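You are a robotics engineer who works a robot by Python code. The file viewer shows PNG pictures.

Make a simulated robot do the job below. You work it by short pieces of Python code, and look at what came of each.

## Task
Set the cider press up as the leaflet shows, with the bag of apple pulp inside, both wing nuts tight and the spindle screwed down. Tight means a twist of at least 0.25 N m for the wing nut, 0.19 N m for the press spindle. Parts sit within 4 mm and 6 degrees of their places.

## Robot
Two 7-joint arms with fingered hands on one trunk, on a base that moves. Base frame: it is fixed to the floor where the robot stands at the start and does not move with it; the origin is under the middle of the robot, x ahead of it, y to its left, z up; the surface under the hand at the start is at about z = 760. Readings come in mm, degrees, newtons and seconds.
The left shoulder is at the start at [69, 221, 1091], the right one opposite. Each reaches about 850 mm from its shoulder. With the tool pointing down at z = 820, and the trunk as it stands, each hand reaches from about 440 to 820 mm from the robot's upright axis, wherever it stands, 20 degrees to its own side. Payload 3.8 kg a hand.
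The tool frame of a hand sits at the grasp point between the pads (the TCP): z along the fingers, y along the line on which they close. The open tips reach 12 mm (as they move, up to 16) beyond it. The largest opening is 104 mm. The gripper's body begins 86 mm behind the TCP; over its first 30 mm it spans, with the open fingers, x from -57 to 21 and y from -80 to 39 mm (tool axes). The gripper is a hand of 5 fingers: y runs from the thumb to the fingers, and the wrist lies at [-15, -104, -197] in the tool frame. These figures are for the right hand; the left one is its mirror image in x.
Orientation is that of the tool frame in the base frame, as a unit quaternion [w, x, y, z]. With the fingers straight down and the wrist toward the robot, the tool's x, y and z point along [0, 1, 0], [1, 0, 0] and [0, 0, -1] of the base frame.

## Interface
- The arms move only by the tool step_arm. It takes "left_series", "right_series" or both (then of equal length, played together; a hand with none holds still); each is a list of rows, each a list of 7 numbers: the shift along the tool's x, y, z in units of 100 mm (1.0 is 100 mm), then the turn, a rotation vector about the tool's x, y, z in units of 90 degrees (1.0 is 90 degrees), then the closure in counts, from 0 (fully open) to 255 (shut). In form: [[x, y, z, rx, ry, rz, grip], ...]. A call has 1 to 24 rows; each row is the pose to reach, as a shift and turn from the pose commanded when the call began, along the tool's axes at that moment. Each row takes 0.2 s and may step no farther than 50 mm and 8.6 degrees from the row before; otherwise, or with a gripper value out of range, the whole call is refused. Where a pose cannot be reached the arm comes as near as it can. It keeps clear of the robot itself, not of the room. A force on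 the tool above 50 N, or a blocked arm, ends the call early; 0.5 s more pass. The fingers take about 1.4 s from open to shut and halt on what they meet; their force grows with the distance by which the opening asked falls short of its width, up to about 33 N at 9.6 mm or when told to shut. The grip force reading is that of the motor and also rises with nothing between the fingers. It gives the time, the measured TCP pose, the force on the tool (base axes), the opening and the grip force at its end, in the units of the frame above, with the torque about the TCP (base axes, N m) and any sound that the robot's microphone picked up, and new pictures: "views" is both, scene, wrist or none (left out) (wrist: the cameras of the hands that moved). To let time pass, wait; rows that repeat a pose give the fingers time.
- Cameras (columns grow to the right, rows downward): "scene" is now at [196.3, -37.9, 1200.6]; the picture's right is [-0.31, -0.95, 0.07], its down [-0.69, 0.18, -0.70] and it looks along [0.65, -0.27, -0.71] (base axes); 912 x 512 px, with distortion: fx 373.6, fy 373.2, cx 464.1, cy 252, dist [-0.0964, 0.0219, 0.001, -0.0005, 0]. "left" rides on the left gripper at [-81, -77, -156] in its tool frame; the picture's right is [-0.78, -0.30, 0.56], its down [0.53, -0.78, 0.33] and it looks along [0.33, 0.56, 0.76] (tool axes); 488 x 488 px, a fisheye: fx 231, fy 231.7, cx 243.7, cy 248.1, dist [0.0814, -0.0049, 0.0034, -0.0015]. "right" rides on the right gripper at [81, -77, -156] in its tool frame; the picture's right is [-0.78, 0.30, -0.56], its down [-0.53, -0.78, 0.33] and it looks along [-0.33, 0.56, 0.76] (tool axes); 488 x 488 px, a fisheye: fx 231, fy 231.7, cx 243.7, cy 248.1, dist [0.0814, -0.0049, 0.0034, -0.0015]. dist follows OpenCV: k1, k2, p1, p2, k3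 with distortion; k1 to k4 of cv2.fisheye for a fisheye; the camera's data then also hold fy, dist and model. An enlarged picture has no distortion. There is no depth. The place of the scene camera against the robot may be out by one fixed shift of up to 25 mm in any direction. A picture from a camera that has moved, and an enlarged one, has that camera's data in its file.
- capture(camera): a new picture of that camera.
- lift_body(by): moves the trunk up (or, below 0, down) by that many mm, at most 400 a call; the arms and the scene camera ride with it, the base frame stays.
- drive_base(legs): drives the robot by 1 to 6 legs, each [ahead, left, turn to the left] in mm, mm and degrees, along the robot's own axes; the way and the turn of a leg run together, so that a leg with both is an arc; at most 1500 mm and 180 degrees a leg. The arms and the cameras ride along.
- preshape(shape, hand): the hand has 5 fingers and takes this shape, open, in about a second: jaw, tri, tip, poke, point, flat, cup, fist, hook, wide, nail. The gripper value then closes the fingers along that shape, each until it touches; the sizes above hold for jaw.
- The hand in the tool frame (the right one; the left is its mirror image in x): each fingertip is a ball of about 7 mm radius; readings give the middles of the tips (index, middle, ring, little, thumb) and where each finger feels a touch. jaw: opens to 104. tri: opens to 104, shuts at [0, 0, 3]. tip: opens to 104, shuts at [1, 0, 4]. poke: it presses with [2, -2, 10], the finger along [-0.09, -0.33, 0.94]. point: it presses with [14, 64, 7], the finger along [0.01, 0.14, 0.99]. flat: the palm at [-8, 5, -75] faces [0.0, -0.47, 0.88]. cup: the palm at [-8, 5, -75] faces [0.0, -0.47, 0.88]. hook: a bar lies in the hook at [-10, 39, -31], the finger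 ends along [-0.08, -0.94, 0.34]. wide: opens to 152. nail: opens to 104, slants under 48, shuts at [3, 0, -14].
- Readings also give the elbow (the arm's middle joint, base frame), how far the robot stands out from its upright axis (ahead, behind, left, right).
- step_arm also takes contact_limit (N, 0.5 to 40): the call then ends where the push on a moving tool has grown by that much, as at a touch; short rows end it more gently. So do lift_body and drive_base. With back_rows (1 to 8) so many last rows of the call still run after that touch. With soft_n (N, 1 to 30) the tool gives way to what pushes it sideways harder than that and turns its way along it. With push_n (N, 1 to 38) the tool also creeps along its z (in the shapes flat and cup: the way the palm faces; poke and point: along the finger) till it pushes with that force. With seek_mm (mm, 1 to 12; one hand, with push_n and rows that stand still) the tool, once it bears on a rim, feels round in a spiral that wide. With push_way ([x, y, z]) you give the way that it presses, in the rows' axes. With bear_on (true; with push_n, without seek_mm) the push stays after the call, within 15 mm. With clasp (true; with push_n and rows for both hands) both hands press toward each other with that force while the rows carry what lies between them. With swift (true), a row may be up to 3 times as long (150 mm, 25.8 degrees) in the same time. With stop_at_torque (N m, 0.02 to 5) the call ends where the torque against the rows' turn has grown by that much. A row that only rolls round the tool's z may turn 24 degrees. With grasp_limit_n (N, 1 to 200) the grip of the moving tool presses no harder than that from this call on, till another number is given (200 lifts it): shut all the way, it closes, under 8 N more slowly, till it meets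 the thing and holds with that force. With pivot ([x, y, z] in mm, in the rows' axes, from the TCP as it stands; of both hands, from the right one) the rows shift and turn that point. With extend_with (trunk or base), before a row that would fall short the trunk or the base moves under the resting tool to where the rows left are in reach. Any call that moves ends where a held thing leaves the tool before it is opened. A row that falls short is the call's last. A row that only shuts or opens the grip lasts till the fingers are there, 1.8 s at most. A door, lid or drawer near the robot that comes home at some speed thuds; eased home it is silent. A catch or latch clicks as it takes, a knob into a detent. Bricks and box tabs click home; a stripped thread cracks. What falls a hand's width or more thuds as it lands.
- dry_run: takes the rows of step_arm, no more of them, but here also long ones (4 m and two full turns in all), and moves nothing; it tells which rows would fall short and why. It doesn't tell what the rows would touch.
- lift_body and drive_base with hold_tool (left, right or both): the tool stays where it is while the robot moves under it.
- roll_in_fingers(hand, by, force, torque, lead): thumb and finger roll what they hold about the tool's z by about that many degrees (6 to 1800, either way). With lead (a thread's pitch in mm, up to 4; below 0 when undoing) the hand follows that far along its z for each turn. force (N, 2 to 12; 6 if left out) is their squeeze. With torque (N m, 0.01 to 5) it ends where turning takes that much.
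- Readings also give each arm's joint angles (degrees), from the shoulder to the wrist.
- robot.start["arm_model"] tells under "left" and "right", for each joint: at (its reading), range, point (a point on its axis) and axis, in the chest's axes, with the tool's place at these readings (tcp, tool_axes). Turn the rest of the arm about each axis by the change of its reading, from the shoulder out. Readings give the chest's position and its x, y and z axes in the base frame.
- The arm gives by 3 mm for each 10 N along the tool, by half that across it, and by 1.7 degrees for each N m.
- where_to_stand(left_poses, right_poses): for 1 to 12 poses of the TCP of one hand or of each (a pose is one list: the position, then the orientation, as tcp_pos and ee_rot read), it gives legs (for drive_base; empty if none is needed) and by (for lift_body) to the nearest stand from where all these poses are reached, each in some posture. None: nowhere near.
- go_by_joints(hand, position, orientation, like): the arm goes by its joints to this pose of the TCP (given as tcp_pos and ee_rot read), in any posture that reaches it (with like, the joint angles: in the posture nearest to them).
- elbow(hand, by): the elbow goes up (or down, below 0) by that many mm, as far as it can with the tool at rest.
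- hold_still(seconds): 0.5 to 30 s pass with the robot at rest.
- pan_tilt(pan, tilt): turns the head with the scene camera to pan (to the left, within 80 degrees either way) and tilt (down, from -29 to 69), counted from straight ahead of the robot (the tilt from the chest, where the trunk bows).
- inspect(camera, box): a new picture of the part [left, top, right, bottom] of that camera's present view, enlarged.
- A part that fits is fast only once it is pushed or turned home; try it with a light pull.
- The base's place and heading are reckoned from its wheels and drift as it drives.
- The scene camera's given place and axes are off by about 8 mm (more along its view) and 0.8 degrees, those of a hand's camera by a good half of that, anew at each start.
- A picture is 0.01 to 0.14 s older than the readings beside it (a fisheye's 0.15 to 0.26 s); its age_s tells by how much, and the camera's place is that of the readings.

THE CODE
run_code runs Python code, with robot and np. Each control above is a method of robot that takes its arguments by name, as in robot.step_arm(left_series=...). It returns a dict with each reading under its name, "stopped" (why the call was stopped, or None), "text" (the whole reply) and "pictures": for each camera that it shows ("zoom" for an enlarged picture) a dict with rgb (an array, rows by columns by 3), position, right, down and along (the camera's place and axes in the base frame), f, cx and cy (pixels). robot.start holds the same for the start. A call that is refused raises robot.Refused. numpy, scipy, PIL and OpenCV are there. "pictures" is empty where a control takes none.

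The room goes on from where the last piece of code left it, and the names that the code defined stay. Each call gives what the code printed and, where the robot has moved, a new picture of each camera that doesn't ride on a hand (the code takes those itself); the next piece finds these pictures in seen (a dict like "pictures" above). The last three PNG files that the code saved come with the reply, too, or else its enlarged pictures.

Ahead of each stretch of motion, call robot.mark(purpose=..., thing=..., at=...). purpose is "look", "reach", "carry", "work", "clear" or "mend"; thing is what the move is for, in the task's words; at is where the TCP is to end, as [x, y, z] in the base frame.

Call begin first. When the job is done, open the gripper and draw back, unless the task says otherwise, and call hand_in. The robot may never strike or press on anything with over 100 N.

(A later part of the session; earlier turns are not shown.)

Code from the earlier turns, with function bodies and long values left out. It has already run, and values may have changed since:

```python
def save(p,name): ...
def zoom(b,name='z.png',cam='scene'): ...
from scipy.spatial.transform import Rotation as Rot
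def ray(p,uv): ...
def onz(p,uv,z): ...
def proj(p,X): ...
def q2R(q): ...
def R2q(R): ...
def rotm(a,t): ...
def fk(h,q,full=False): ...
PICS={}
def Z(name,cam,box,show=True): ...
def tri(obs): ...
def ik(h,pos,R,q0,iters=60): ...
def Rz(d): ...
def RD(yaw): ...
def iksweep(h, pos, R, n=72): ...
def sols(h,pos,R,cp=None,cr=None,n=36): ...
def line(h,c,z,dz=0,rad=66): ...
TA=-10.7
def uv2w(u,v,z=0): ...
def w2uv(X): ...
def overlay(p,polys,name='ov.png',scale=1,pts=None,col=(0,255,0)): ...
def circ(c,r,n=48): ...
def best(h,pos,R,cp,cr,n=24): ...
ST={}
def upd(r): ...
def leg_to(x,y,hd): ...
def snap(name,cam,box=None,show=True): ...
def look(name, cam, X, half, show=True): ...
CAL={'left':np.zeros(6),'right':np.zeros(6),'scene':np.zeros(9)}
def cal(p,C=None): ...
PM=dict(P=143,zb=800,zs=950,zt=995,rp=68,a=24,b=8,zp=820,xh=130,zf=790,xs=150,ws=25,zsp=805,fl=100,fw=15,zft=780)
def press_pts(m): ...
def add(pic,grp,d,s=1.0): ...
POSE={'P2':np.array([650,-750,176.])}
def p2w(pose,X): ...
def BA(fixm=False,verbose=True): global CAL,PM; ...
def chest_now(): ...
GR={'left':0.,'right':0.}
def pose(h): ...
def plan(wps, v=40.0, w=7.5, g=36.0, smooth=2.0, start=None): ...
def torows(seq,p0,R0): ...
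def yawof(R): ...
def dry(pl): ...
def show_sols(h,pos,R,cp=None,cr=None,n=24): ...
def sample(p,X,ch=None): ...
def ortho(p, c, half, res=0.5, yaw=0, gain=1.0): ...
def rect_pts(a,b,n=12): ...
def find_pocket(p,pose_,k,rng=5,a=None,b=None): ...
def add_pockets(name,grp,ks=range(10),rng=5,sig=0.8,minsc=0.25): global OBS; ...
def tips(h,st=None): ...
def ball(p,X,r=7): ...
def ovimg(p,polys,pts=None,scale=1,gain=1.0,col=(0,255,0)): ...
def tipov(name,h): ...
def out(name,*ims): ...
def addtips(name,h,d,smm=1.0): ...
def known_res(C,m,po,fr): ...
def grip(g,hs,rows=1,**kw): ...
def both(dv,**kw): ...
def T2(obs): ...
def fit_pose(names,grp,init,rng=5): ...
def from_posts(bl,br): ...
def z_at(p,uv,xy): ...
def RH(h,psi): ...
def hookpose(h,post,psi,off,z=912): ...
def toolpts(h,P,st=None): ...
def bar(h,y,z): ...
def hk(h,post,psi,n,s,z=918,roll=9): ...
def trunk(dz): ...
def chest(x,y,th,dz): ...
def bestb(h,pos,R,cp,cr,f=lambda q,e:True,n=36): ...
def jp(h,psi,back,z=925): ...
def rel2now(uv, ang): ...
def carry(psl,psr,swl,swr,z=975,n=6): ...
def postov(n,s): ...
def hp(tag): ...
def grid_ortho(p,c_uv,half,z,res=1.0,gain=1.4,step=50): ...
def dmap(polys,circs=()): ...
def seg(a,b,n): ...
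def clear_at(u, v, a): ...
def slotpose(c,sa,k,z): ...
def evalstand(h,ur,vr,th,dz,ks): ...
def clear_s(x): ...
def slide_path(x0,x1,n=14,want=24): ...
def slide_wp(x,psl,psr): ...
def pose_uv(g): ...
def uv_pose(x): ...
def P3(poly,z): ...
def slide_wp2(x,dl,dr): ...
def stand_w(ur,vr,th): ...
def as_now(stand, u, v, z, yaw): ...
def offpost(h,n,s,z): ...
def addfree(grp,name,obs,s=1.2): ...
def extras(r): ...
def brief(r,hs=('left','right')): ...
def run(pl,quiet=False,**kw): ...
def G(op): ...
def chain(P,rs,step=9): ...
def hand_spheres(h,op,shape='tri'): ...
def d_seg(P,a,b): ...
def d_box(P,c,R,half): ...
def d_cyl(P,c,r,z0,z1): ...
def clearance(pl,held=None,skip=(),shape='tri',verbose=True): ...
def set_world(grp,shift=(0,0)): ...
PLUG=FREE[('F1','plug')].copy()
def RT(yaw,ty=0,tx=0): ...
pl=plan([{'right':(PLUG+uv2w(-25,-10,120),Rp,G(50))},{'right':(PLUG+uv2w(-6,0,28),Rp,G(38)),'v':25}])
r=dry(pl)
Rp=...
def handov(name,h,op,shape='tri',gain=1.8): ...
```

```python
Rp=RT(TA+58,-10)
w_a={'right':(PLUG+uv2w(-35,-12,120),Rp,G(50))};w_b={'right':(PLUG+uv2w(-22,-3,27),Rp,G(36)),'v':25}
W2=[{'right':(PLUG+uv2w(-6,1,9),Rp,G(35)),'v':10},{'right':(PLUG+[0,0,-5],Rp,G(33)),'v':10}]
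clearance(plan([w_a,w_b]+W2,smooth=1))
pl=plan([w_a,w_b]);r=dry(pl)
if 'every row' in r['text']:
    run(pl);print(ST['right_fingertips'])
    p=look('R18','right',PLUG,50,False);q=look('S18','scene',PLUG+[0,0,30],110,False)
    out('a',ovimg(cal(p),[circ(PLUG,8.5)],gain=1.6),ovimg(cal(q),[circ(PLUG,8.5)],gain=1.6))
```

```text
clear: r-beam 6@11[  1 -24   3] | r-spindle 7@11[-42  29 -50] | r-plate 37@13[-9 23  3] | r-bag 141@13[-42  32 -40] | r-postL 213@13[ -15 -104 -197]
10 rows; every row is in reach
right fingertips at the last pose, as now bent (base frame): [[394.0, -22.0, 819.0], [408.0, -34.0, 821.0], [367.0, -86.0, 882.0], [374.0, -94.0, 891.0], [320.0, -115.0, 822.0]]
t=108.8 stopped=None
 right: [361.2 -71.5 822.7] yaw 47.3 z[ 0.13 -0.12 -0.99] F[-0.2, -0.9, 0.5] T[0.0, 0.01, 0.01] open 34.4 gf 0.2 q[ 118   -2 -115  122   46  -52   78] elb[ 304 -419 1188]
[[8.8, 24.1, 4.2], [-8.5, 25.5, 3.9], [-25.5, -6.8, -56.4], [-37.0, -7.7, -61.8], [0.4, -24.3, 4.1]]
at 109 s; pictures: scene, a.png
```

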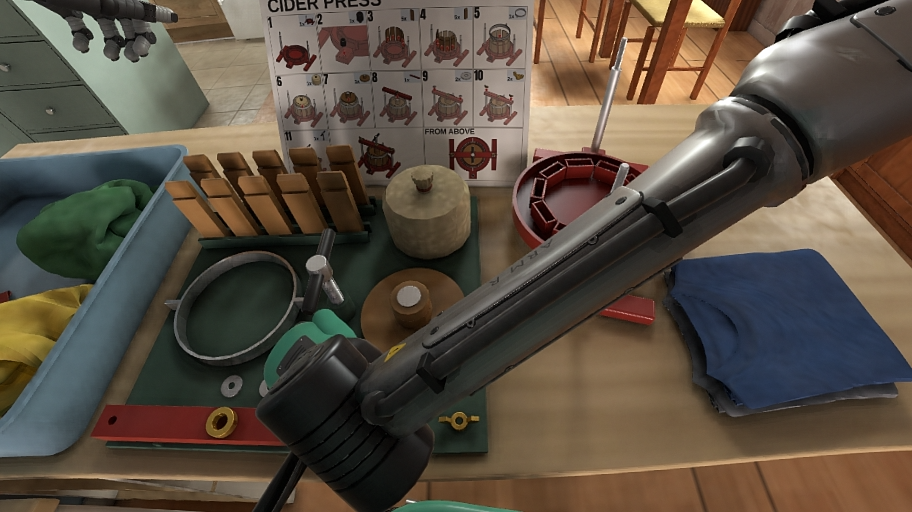

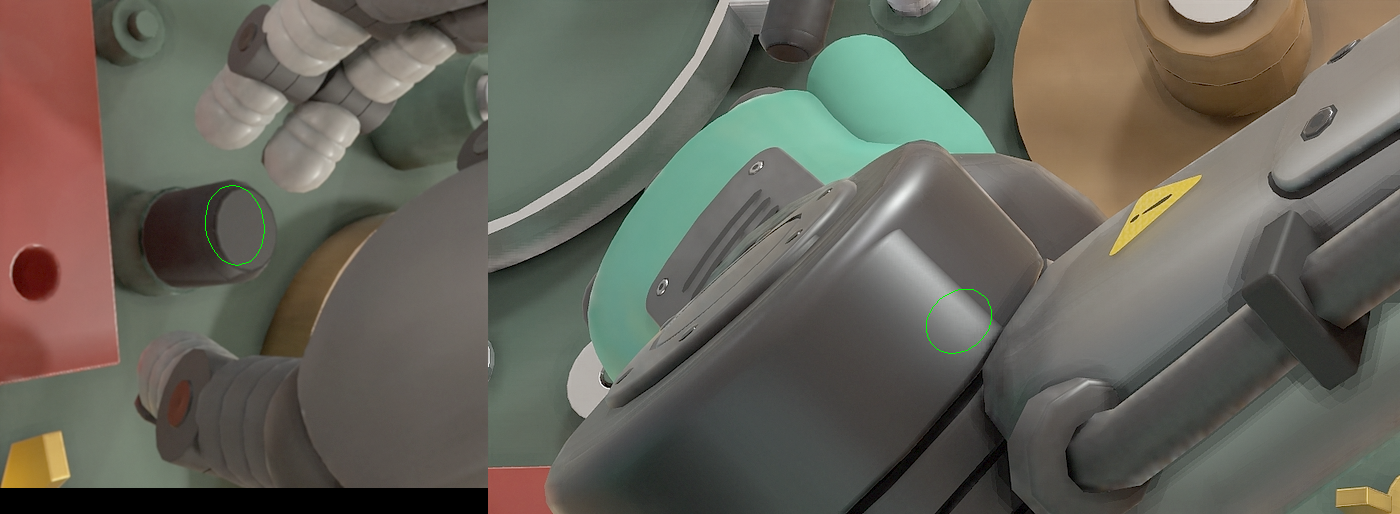

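```python
X,e=T2([('S17a',(706,112)),('S17b',(170,149)),('R17a',(365,354)),('R17b',(812-488,39)),('R18',(246,225))]);print(X,e);PLUG=X
c=cal(PICS['R18']);print('body bottom z',z_at(c,(178,236),PLUG))
W2=[{'right':(PLUG+uv2w(-6,1,8),Rp,G(35)),'v':10},{'right':(PLUG+[0,0,-5],Rp,G(33)),'v':10}]
r=run(plan(W2,smooth=1))
r=grip(255,['right'],2,grasp_limit_n=18);print(ST['right_fingertips'])
p=look('R20','right',PLUG,50,False);out('a',ovimg(cal(p),[circ(PLUG,8.5)],gain=1.6))
```

```text
[382.49 -72.08 799.74] [0.78 0.87 0.76 0.33 0.66]
body bottom z 777.9497653499395
t=110.8 stopped=None
 right: [381.1 -72.4 796.2] yaw 47.1 z[ 0.13 -0.12 -0.98] F[0.1, -0.3, -1.1] T[0.05, -0.01, 0.0] open 33.0 gf 0.0 q[ 109    0 -115  118   42  -54   71] elb[ 313 -428 1142]
t=112.5 stopped=None
 right: [380.8 -72.2 796.2] yaw 47.3 z[ 0.13 -0.12 -0.98] F[-1.3, 1.3, 0.1] T[0.01, -0.01, -0.02] open 13.6 gf 17.8 q[ 109    0 -115  118   42  -54   71] elb[ 313 -428 1142]
 {'left_mean force': [-0.02, 0.13, 0.01], 'right_mean force': [-0.01, 0.54, 0.14], 'right_touch': [[6.4, 8.3, 3.4], [-7.2, 11.0, 3.9], None, None, [-0.6, -9.1, 1.4]]}
[[9.7, 11.8, 4.9], [-10.8, 16.0, 4.3], [-23.6, -8.0, -62.2], [-35.5, -7.8, -68.5], [0.4, -15.0, 2.1]]
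at 113 s; pictures: scene, a.png
```

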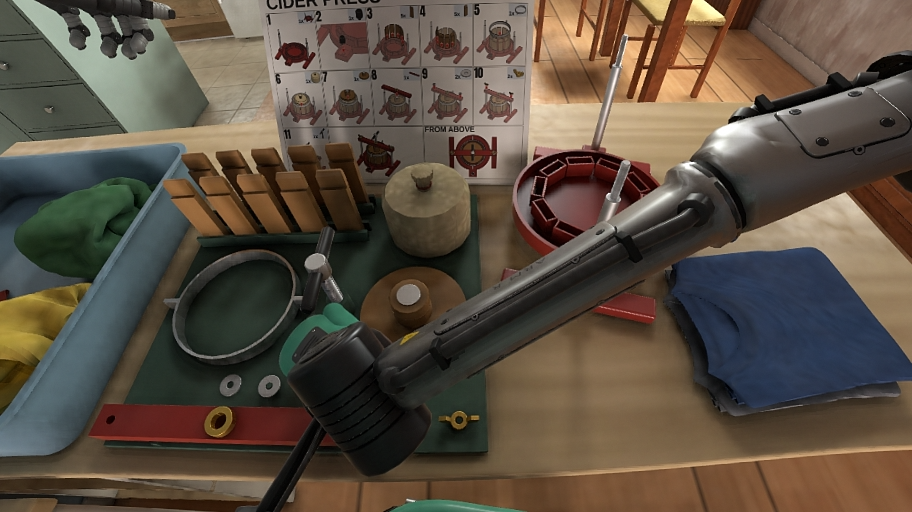

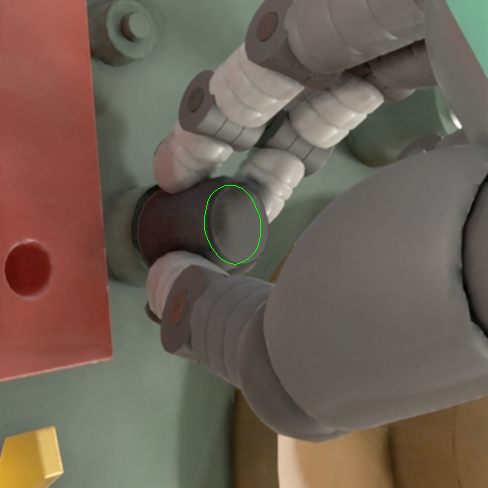

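```python
p,R=pose('right');c=cal(PICS['R20'])
top=onz(c,(238,224),PLUG[2]);HT=R.T@(top-p);HA=R.T@[0,0,-1.];print(HT,HA)
d=press_pts(PM);HOLE=p2w(POSE['F1'],d['hole']);print(HOLE,w2uv(HOLE))
Rq=Rz(-10)@R
def plugpose(topw,R_): return np.array(topw,float)-R_@HT,R_,None
held=(16,np.array([[*(HT+HA*s),r_] for s,r_ in((8,10),(16,10),(27,6))]))
robot.mark(purpose='carry',thing='plug',at=[float(a) for a in plugpose(HOLE+[0,0,22],Rq)[0]])
W=[{'right':(p+[0,0,13],R,None),'v':12},{'right':(p+uv2w(-18,-3,30),R,None),'v':18},{'right':(p+uv2w(-25,-15,120),R,None)},
   {'right':(uv2w(455,-170,1045),R,None)},{'right':(uv2w(555,-350,1045),Rq,None)},{'right':plugpose(HOLE+[0,0,110],Rq)},{'right':plugpose(HOLE+[0,0,42],Rq),'v':25}]
pl=plan(W,smooth=1.5);r=dry(pl);clearance(pl,held)
```

```text
[-2.97  1.94 -3.06] [0.18 0.   0.98]
[ 503.98 -540.85  800.26] [ 595.64 -437.88  800.26]
24 rows; every row is in reach
right fingertips at the last pose, as now bent (base frame): [[507.0, -525.0, 831.0], [521.0, -539.0, 835.0], [504.0, -555.0, 902.0], [510.0, -563.0, 910.0], [492.0, -548.0, 835.0]]
clear: r-tray 7@24[ 9 15  3] | r-spindle 8@2[-42  29 -50] | r-beam 11@1[  1 -19  -7] | r-postL 26@14[ 2  2 24] | r-cloth 35@24[ 2  2 24]
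at 113 s; pictures: scene
```

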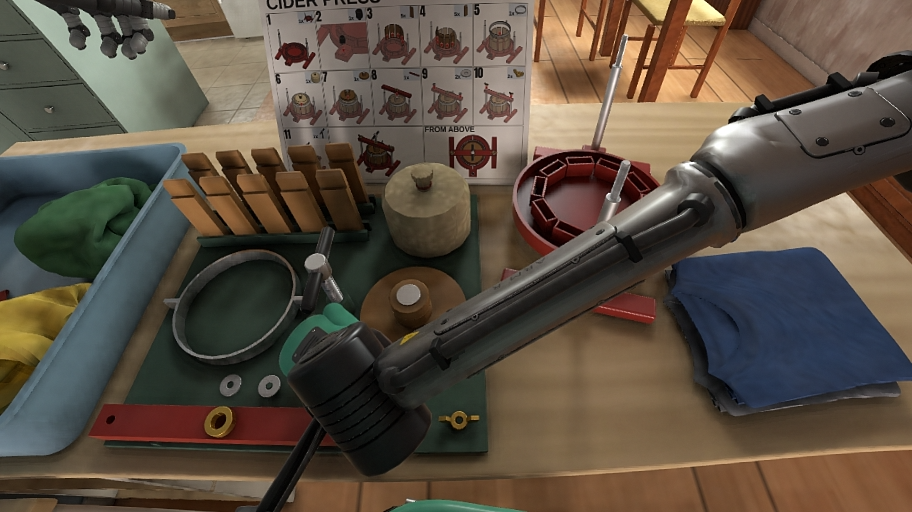

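```python
r=run(pl)
p=look('R21','right',HOLE+[0,0,20],50,False);q=look('S21','scene',HOLE+[0,0,18],60,False)
def plugov(n):
    p_,R_=pose('right');t=p_+R_@HT;a=R_@HA
    return ovimg(cal(PICS[n]),[circ(HOLE,6),circ(t,8.5),circ(t+a*22,10)],gain=1.6)
out('a',plugov('R21'),plugov('S21'))
```

```text
t=117.8 stopped=None
 right: [ 505.5 -540.8  836.7] yaw 37.3 z[ 0.11 -0.14 -0.98] F[-0.4, 0.1, -0.4] T[-0.01, 0.01, -0.01] open 13.6 gf 18.2 q[ 102   64 -103   99   96  -40  -28] elb[  94 -649 1106]
 {'right_touch': [[5.8, 8.3, 4.5], [-7.7, 10.9, 3.7], None, None, [-1.4, -8.8, 1.8]]}
at 118 s; pictures: scene, a.png
```

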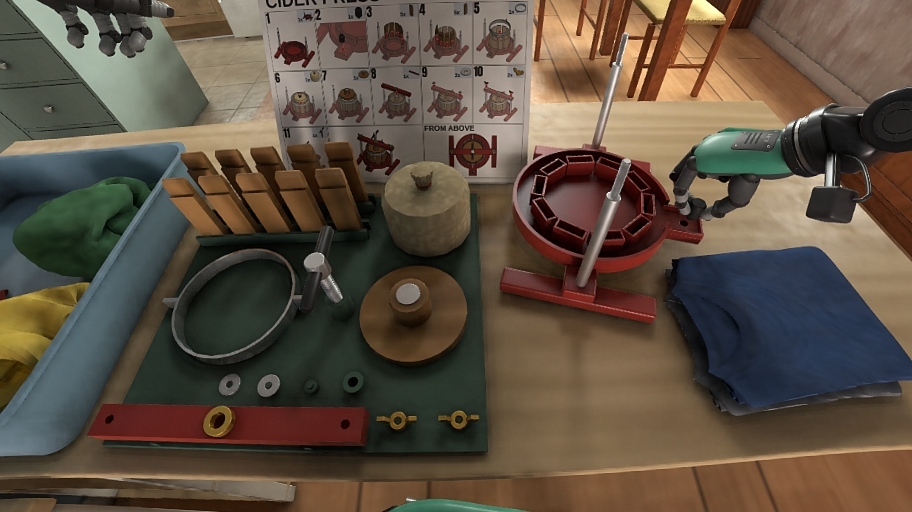

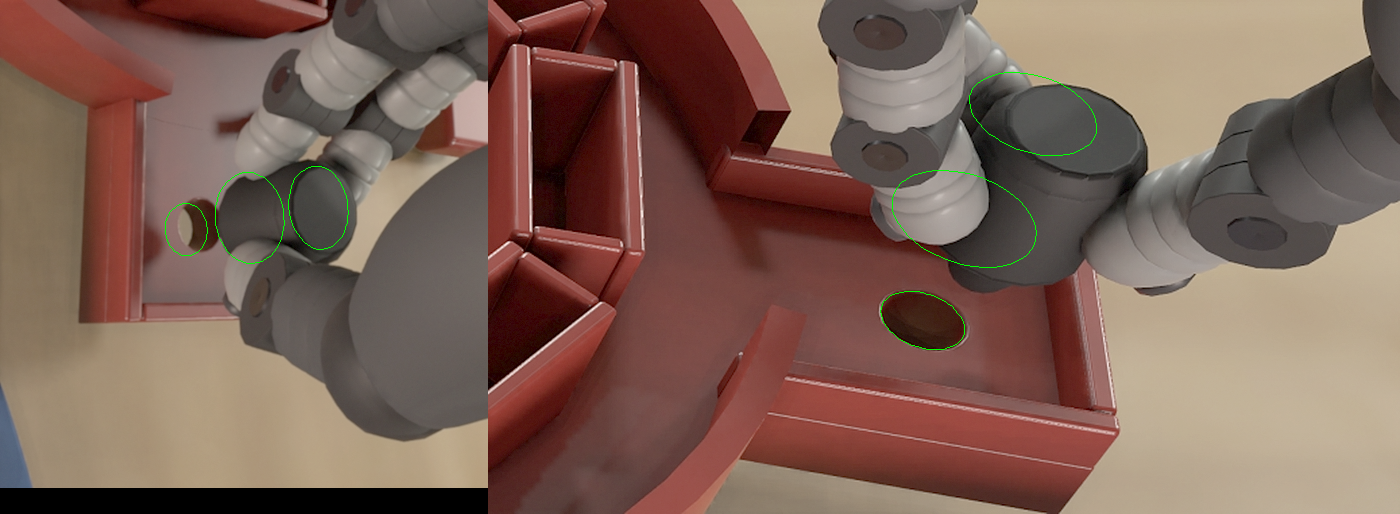

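```python
def solve_delta(items):
    # items: (picture, uv, X, kind): kind 'w' = fixed point seen by the hand camera; 'h' = hand-borne point seen by the scene camera
    A=[];b=[]
    for n,uv,X,kind in items:
        c=cal(PICS[n]);v=ray(c,uv)[0];M=np.eye(3)-np.outer(v,v)
        A.append(M);b.append(M@(X-c['position']) if kind=='w' else M@(c['position']-X))
    A=np.vstack(A);b=np.concatenate(b);x=np.linalg.lstsq(np.r_[A,0.15*np.eye(3)],np.r_[b,0,0,0],rcond=None)[0]
    return x,A@x-b
p,R=pose('right')
ht=R.T@(onz(cal(PICS['R21']),(323,206),(p+R@HT)[2])-p);print(ht,HT)
dl,e=solve_delta([('R21',(199,225),HOLE,'w'),('S21',(569,120),p+R@ht,'h')]);print(dl,e)
top=p+R@ht+dl;print(top-HOLE)
cs=cal(PICS['S21']);print([z_at(cs,uv,top) for uv in[(530,243),(499,272)]])
out('a',ovimg(cs,[circ(top,7),circ(top-[0,0,2],10),circ(top-[0,0,22],10),circ(top-[0,0,32],5)],gain=1.8))
```

```text
[-3.77  2.73 -2.92] [-2.97  1.94 -3.06]
[-5.52  0.9   2.86] [ 0.15 -0.22  0.16 -0.02  0.2  -0.22]
[ 0.1   0.08 42.84]
[np.float64(820.9939920776421), np.float64(813.765937013505)]
at 118 s; pictures: a.png
```

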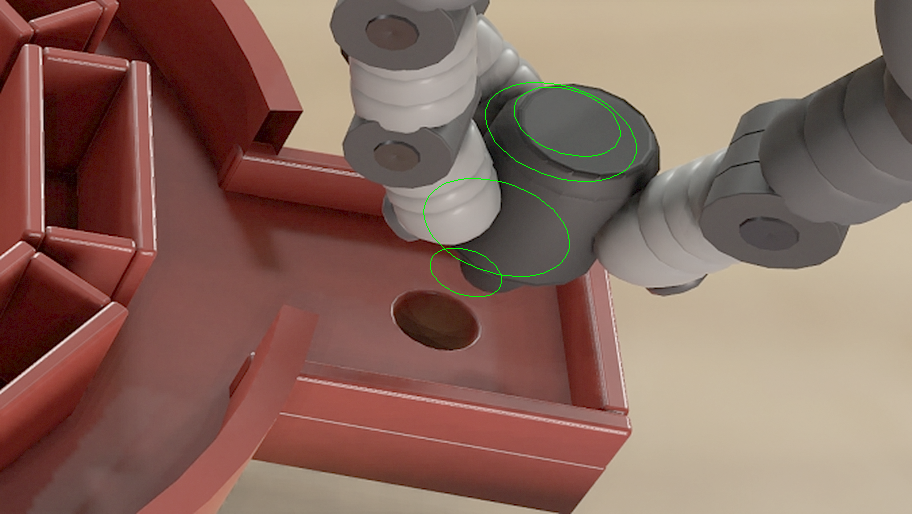

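```python
snap('R21b','right',[120,200,290,370],False)
add_pockets('R21b','F1',[9,0,1,2,8],rng=6,minsc=0.8)
out('a',tipov('S21','right'));out('b',ovimg(PICS['R21'],[],gain=2.2),ovimg(PICS['R21b'],[],gain=1.5),tipov('R21','right'))
out('c',ovimg(PICS['S21'],[],gain=2.6))
```

```text
R21b 9:(-2.8,2.5|1.00)x 0:(-0.7,3.6|1.60) 1:(1.9,2.4|1.06) 2:(2.5,1.7|1.26) 8:(-4.6,-1.1|0.11)x
at 118 s; pictures: a.png, b.png, c.png
```

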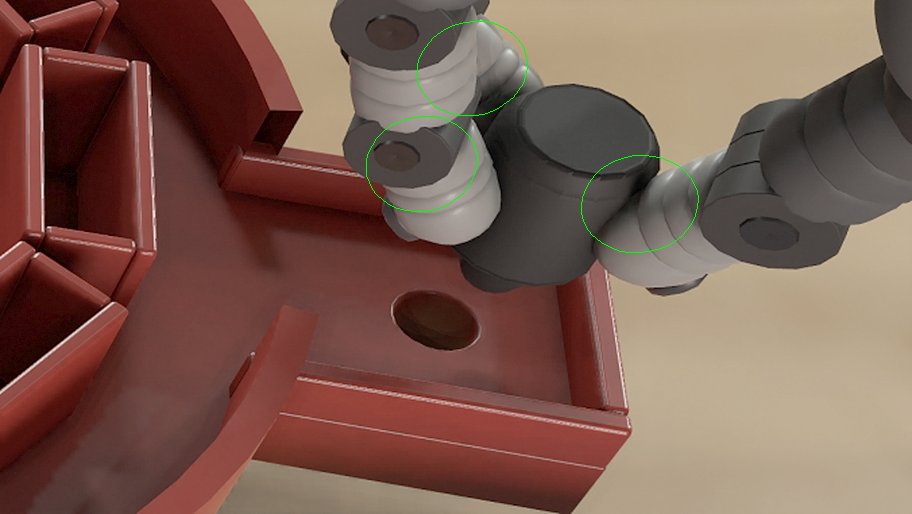

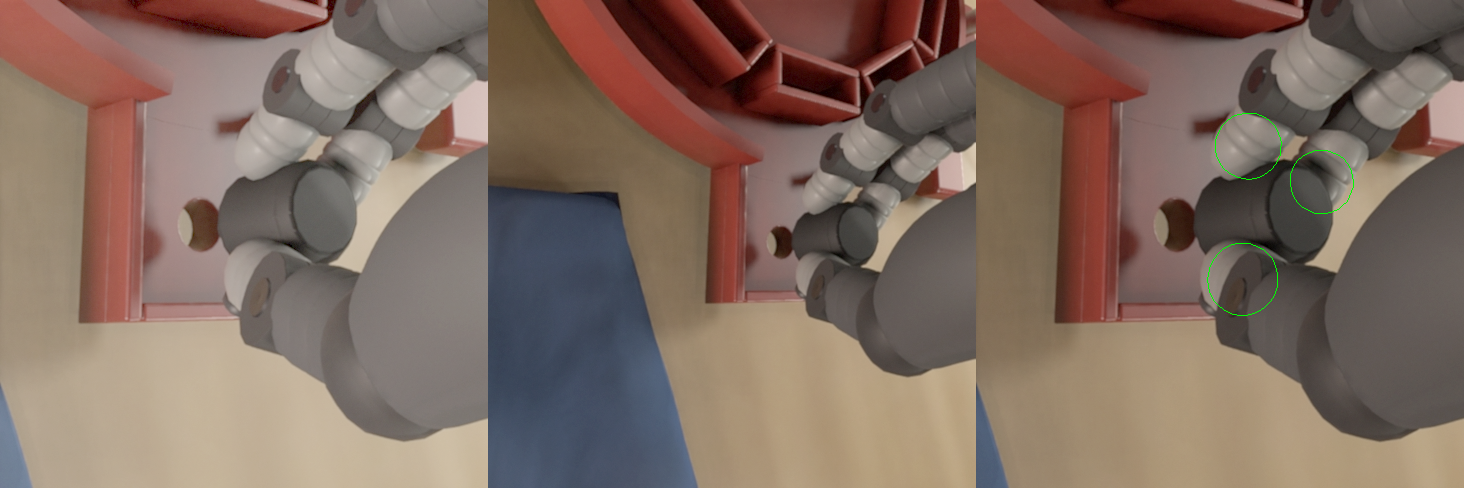

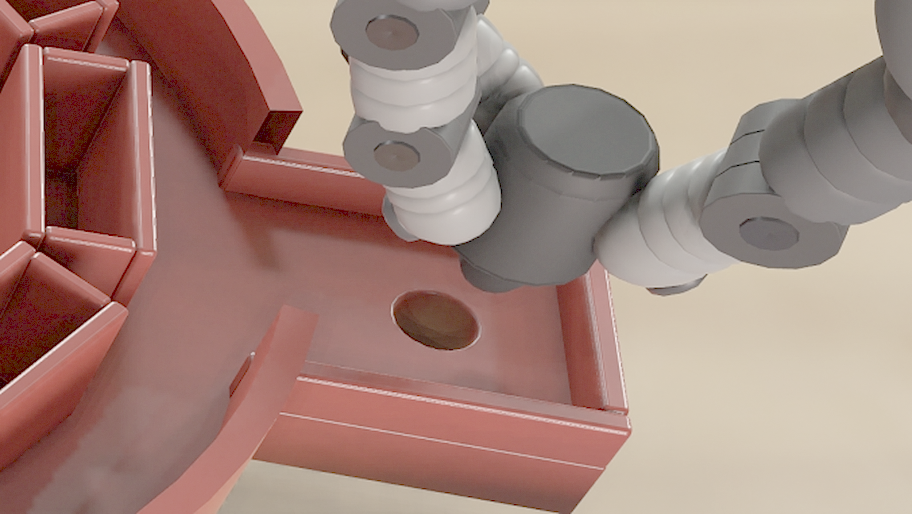

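```python
def key(p): return (p['cam'],p['st']['time_s'])
DP={}  # per rest pose: correction of the camera (3 shift, 3 turn, base axes)
_cal0=cal
def cal(p,C=None,D=None):
    q=_cal0(p,C);D=DP if D is None else D
    if key(p) in D:
        e=D[key(p)];Rr=Rot.from_rotvec(np.radians(e[3:])).as_matrix();q['position']=q['position']+e[:3]
        for k in('right','down','along'): q[k]=Rr@q[k]
    return q
addtips('S21','right',{0:(450,197),4:(645,240)},1.0)
add('R21','F1',dict(hole=(199,225)),1.0);add('S21','F1',dict(hole=(435,320)),1.5);add('R18','F1',dict(plug=(246,225)),1.5)
addtips('R21','right',{0:(267,147),4:(261,277)},1.0)
CAL0={k:v.copy() for k,v in CAL.items()}
sd=BA();print(known_res(CAL,0,0,0).round(1))
for t in('R17c','R18','R21'): print(t,PICS[t]['st']['chest position'],PICS[t]['st']['chest axes'],PICS[t]['st']['robot x, y, heading'])
for t in('S17c','S18','S21'): print(t,PICS[t]['position'],PICS[t]['along']*100,PICS[t]['right']*100)
```

```text
S2a rms 2.36 worst fboR [-6.22 -2.27]
S2b rms 2.57 worst shR [-0.65  3.29]
L2a rms 2.10 worst ffiR [-3.88 -2.61]
R2a rms 1.17 worst shR [1.17 2.3 ]
L2 rms 2.18 worst topL [-2.5  -0.47]
R2 rms 1.76 worst topL [ 0.99 -1.57]
L3b rms 2.23 worst shL [-3.35  0.67]
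R3b rms 0.90 worst baseR [-0.27 -1.11]
R3c rms 1.58 worst shL [ 0.87 -1.59]
L3a rms 1.23 worst spR [0.4  2.27]
R3a rms 1.15 worst p9 [-1.7  -1.24]
S2c rms 1.21 worst p2 [-2.35  0.04]
L4 rms 8.32 worst shL [ 0.13 -9.98]
R4 rms 10.29 worst shR [13.2  -2.49]
S17c rms 1.99 worst p9 [3.22 0.9 ]
R17c rms 1.16 worst hole [ 0.73 -2.08]
S17d rms 0.33 worst topR [0.21 0.38]
S17a rms 1.11 worst bnut [-1.56  1.28]
R17a rms 1.13 worst plug [-1.49  0.54]
L17b rms 6.30 worst bnut [ 3.34 -8.06]
S17b rms 0.94 worst plug [-0.63 -1.47]
R17b rms 1.25 worst n1 [1.74 0.27]
R21b rms 1.50 worst p0 [-1.85  0.18]
R21 rms 3.11 worst hole [-2.12  2.28]
S21 rms 2.92 worst hole [-1.43 -2.55]
R18 rms 2.28 worst plug [-1.76  1.45]
left [-2.92  2.09 -5.17  0.48 -0.62 -0.11] +- [0.49 0.48 0.64 0.06 0.08 0.06]
right [-0.21 -1.21 -2.78 -0.61  0.49 -0.3 ] +- [0.34 0.31 0.44 0.03 0.04 0.03]
scene [ 1.12 -1.85  7.05 -0.26 -0.4   0.52  9.57 -5.13 -5.6 ] +- [4.15 3.2  2.12 0.06 0.06 0.03 1.45 4.12 3.54]
{'P': 135.1, 'zb': 798.1, 'zs': 947.2, 'zt': 989.5, 'rp': 75.9, 'a': 21.2, 'b': 8.5, 'zp': 824.5, 'xh': 134.4, 'zf': 800.8, 'xs': 156.1, 'ws': 24.5, 'zsp': 807.0, 'fl': 99.4, 'fw': 13.9, 'zft': 781.4}
P2 [ 653.8  -724.58  174.56] +- [0.37 0.25 0.04]
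F1 [ 565.92 -420.75 -116.33] +- [0.52 0.31 0.07]
[ 1.   1.5  2.6  1.2  1.2  1.2  0.3  3.   0.2  0.1  0.8  0.4  1.8  1.   1.1  1.7 -2.2 -0.3 -0.6  0.9 -0.8  1.   0.   0.1 -0.  -0.  -1.  -0.4  1.  -0.5 -0.2
 -0.5  1.5 -0.1  1.5  2.   0.9  0.4 -3.4 -2.9 -0.2 -3.1  1.4 -0.1  1.4  0.5]
R17c [57.3, -141.5, 1114.9] [[0.933, -0.3084, -0.1857], [0.3138, 0.9495, -0.0001], [0.1763, -0.0581, 0.9826]] [37.4, -135.2, -18.3]
R18 [55.2, -141.5, 1117.5] [[0.9337, -0.3086, -0.1816], [0.3138, 0.9495, -0.0001], [0.1724, -0.0569, 0.9834]] [37.4, -135.2, -18.3]
R21 [58.3, -143.3, 1113.7] [[0.9329, -0.3084, -0.1861], [0.3138, 0.9495, 0.0], [0.1767, -0.0584, 0.9825]] [37.4, -135.2, -18.3]
S17c [ 212.7 -177.5 1204.8] [ 60.08  -8.89 -79.44] [-17.98 -98.34  -2.59]
S18 [ 211.1 -176.9 1208.6] [ 60.39  -8.99 -79.2 ] [-17.97 -98.34  -2.54]
S21 [ 212.8 -177.7 1204.4] [ 60.04  -8.87 -79.48] [-17.98 -98.34  -2.61]
at 118 s; pictures: none, as the robot has not moved
```

```python
p,R=pose('right');cs=cal(PICS['S21']);ch=cal(PICS['R21'])
H_=onz(cs,(435,320),PM['zf'])
t0=onz(ch,(324,207),(p+R@HT)[2])
dl,e=solve_delta([('R21',(199,225),H_,'w'),('S21',(586,130),t0,'h')]);top=t0+dl;print(dl,e,'top-hole',top-H_)
ch2=dict(ch);ch2['position']=ch['position']+dl
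def plugmodel(top,a=np.array([0,0,-1.])): return [circ(top,9),circ(top+a*1.5,10),circ(top+a*21,10),circ(top+a*22,9),circ(top+a*32,4.5),circ(H_,6)]
out('a',ovimg(cs,plugmodel(top),gain=2.2));out('b',ovimg(ch2,plugmodel(top),gain=2.2,scale=1.5))
```

```text
[-5.94  0.72  5.  ] [-0.67 -0.35 -0.41  0.81  0.34  0.3 ] top-hole [-2.23  0.17 44.41]
at 118 s; pictures: a.png, b.png
```

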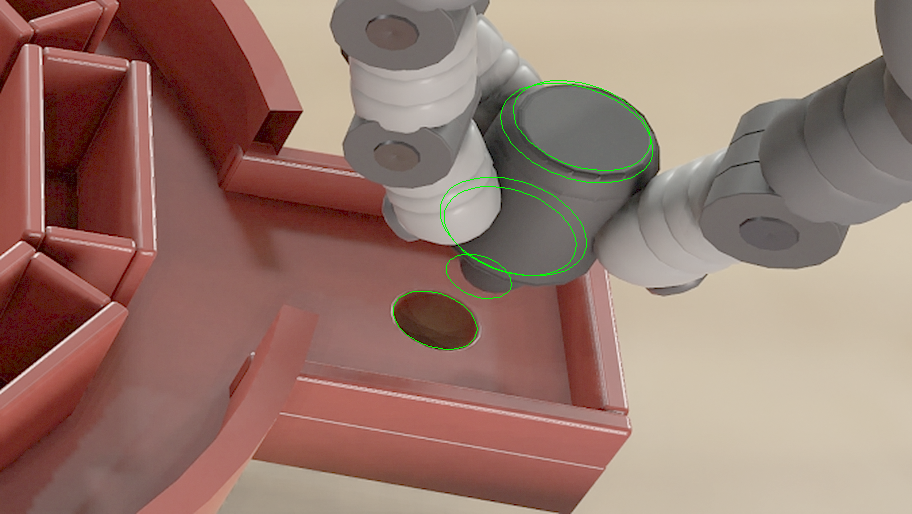

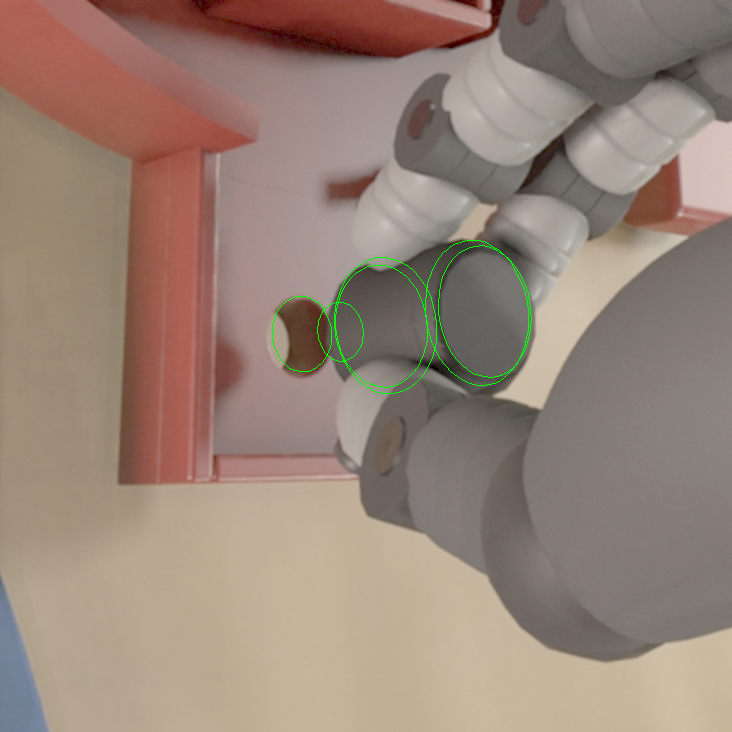

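```python
def nudge(h,dv,rot=None,v=6,pivot=None,quiet=False,**kw):
    p,R=pose(h);Rn=R if rot is None else Rot.from_rotvec(np.radians(rot)).as_matrix()@R
    pn=p+np.array(dv,float)
    if pivot is not None: pn=pn+R@pivot-Rn@pivot
    return run(plan([{h:(pn,Rn,None)}],v=v,w=3,smooth=1),quiet=quiet,**kw)
p,R=pose('right')
r=run(plan([{'right':(p+[2.6,1.2,-6],R,None)},{'right':(p+[2.6,1.2,-14],R,None)}],v=5,smooth=0.5),contact_limit=3)
look('R22','right',HOLE+[0,0,15],40,False);look('S22','scene',HOLE+[0,0,14],60,False)
out('a',ovimg(PICS['R22'],[],gain=2),ovimg(PICS['S22'],[],gain=2))
```

```text
t=119.1 stopped=None
 right: [ 506.  -538.9  822.6] yaw 37.3 z[ 0.11 -0.14 -0.98] F[-0.1, 0.1, 0.5] T[-0.01, 0.02, 0.02] open 13.5 gf 17.3 q[ 103   63 -106   98   96  -38  -28] elb[  97 -650 1106]
 {'right_touch': [[5.7, 9.7, 4.1], [-6.9, 10.9, 3.9], None, None, [-1.6, -9.5, 1.9]]}
at 119 s; pictures: scene, a.png
```

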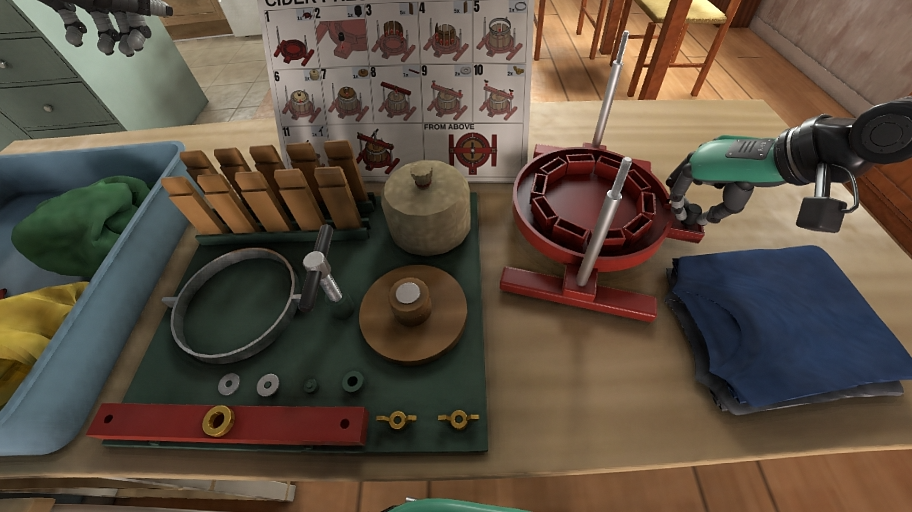

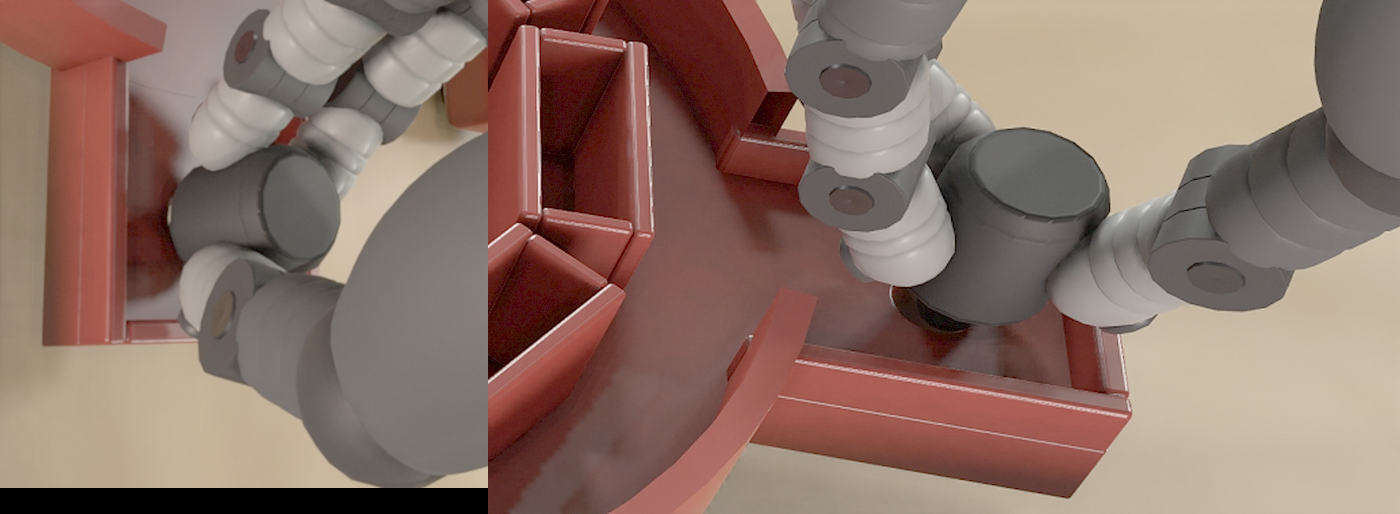

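```python
robot.mark(purpose='work',thing='plug',at=[507,-538,812])
r=nudge('right',[1.2,0.5,-16],v=3,contact_limit=9)
look('R23','right',HOLE+[0,0,12],40,False);look('S23','scene',HOLE+[0,0,12],60,False)
out('a',ovimg(PICS['R23'],[],gain=2),ovimg(PICS['S23'],[],gain=2))
```

```text
t=121.1 stopped=stopped in row 7 (right hand): the force on the tool changed by as much as was asked; the commanded pose now lies on the row's line, as far along as the tool got
 right: [ 506.8 -537.3  814.5] yaw 37.3 z[ 0.11 -0.14 -0.98] F[1.8, -0.5, 1.5] T[0.0, -0.05, 0.09] open 14.1 gf 17.7 q[ 102   63 -106   98   95  -36  -28] elb[ 100 -648 1100]
 {'right_touch': [[5.1, 9.3, 4.2], [-7.2, 11.9, 3.1], None, None, [-1.5, -10.6, 2.7]], 'heard': 'snap'}
at 121 s; pictures: scene, a.png
```

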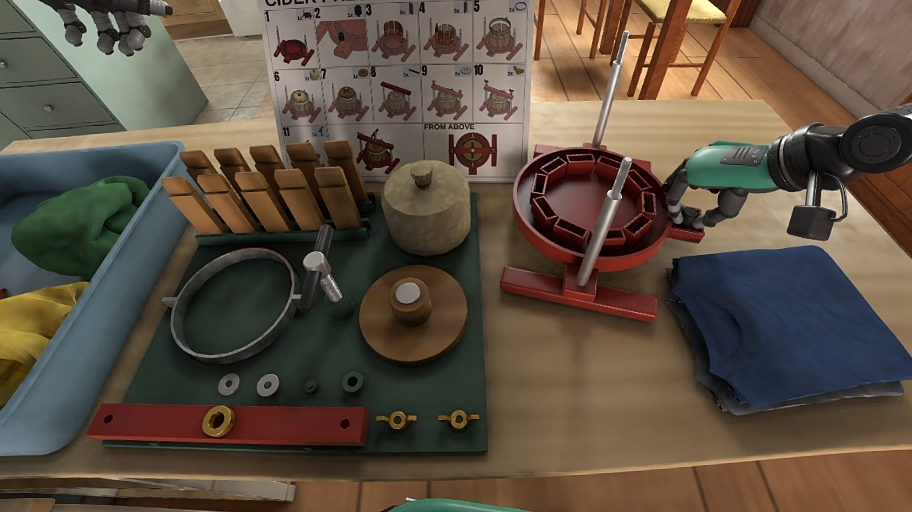

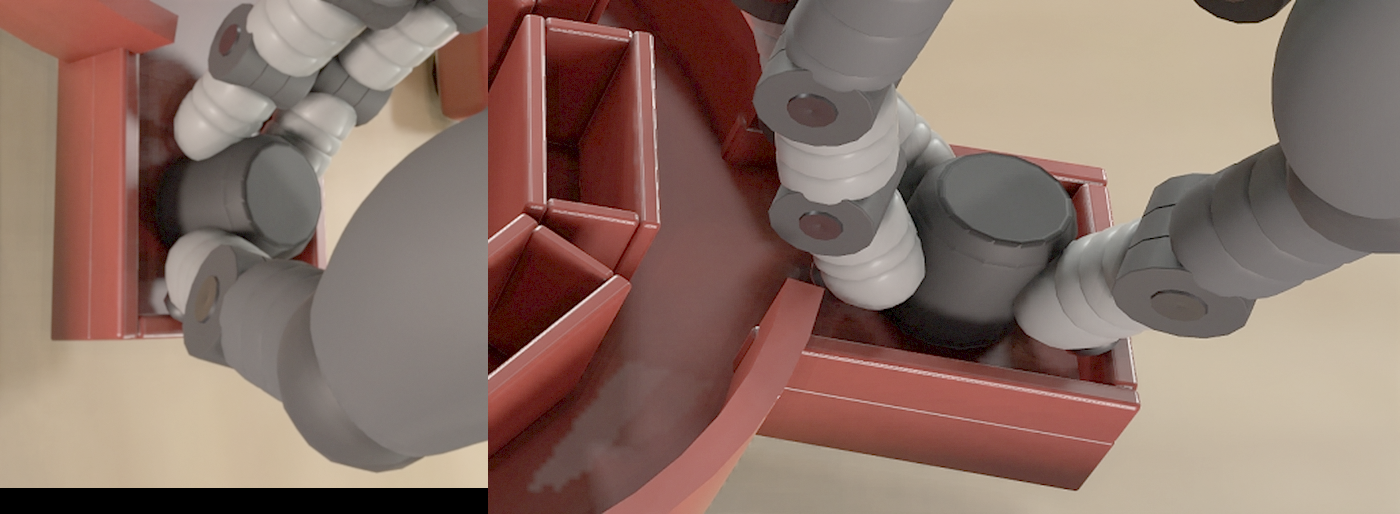

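```python
robot.mark(purpose='clear',thing='plug',at=[float(a) for a in uv2w(500,-560,980)])
p,R=pose('right')
GR['right']=G(16)
pl=plan([{'right':(p+[0,0,1.5],R,G(32))},{'right':(p+[0,0,35],R,G(36)),'v':20},{'right':(uv2w(520,-560,980),RD(TA+40),G(36))}],smooth=1,g=20)
clearance(pl,skip=['tray']);r=run(pl,grasp_limit_n=200)
r=upd(robot.preshape(shape='tri',hand='left'));GR['left']=0
snap('S24a','scene',[160,140,280,250]);snap('S24b','scene',[255,135,385,250]);look('S24c','scene',HOLE+[0,0,12],60)
```

```text
clear: r-cloth 20@2[  1 -21   3] | r-postL 122@2[  90  -90 -175] | r-postR 131@1[-42  32 -40] | r-leaflet 203@3[  9  38 -40] | r-bag 270@3[  9  38 -40]
t=124.2 stopped=None
 right: [ 406.7 -648.8  979. ] yaw 29.6 z[-0.  0. -1.] F[-0.6, -0.6, 0.1] T[-0.01, 0.04, 0.03] open 35.1 gf 0.1 q[112  82 -91  95 114 -69 -36] elb[   2 -657 1121]
at 125 s; pictures: scene, S24a.png, S24b.png, S24c.png
```

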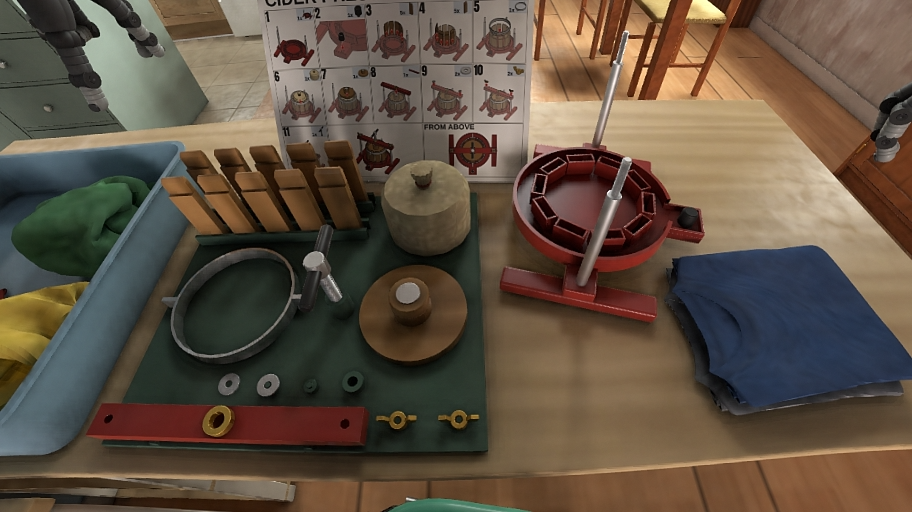

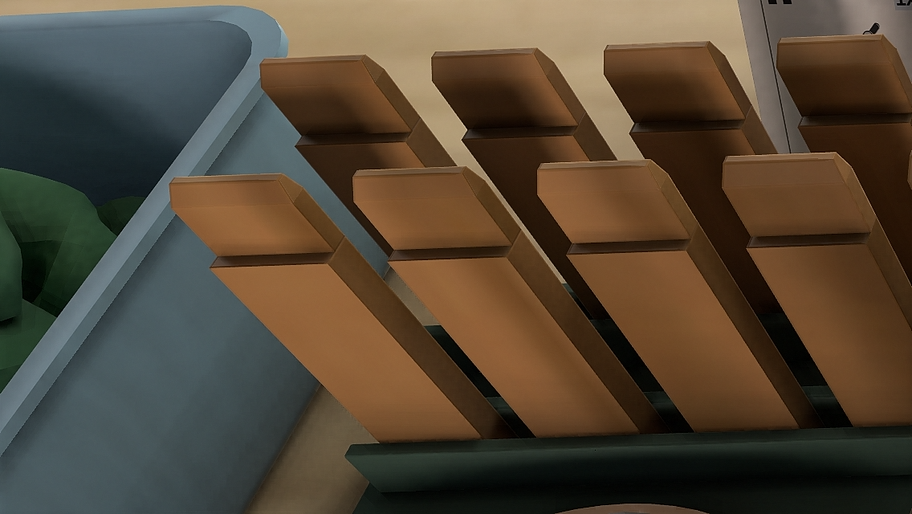

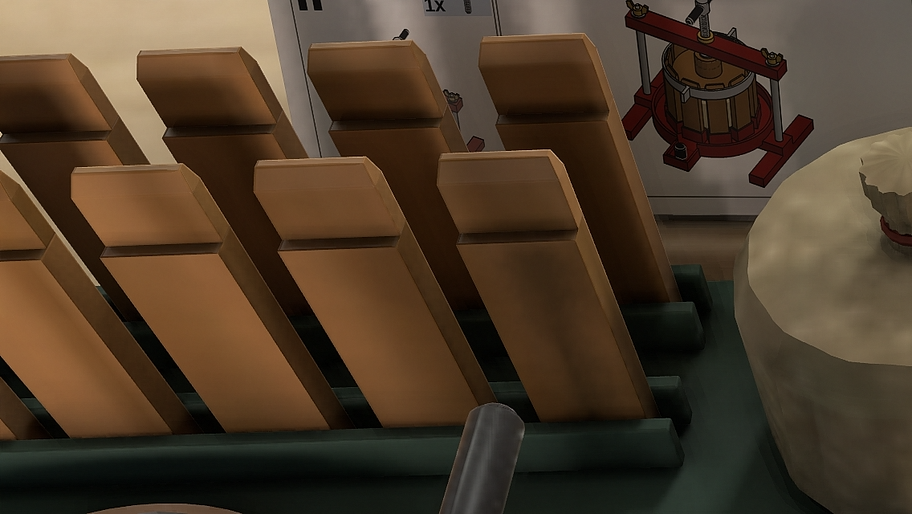

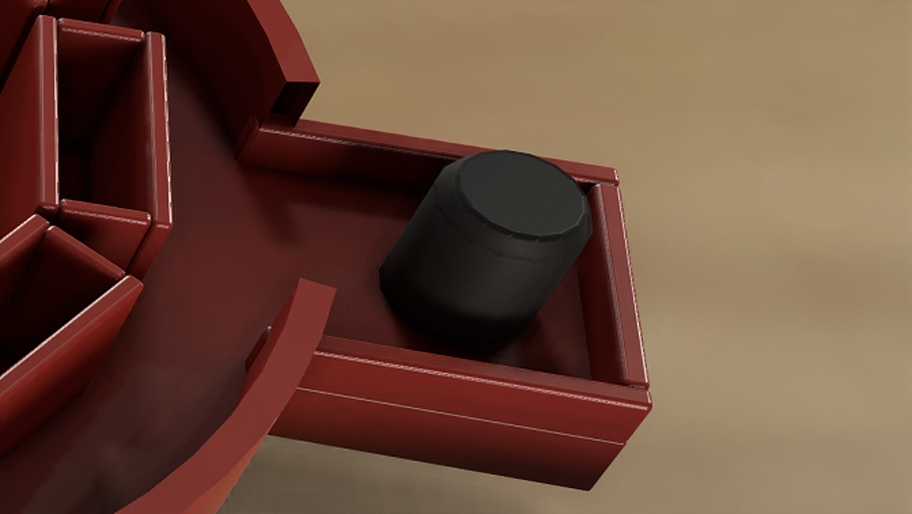

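```python
snap('L24a','left',[280,285,362,345],False);snap('L24b','left',[385,225,460,290],False);snap('L24c','left',[270,250,350,315],False)
out('a',ovimg(PICS['L24a'],[],gain=1.3,scale=1.5),ovimg(PICS['L24b'],[],gain=1.3,scale=1.5));print(ST['left_fingertips'])
```

```text
[[-8.3, 55.6, 4.3], [8.0, 57.2, 2.6], [24.4, -5.8, -53.2], [37.0, -5.7, -57.8], [-5.1, -54.5, 2.9]]
at 125 s; pictures: a.png
```

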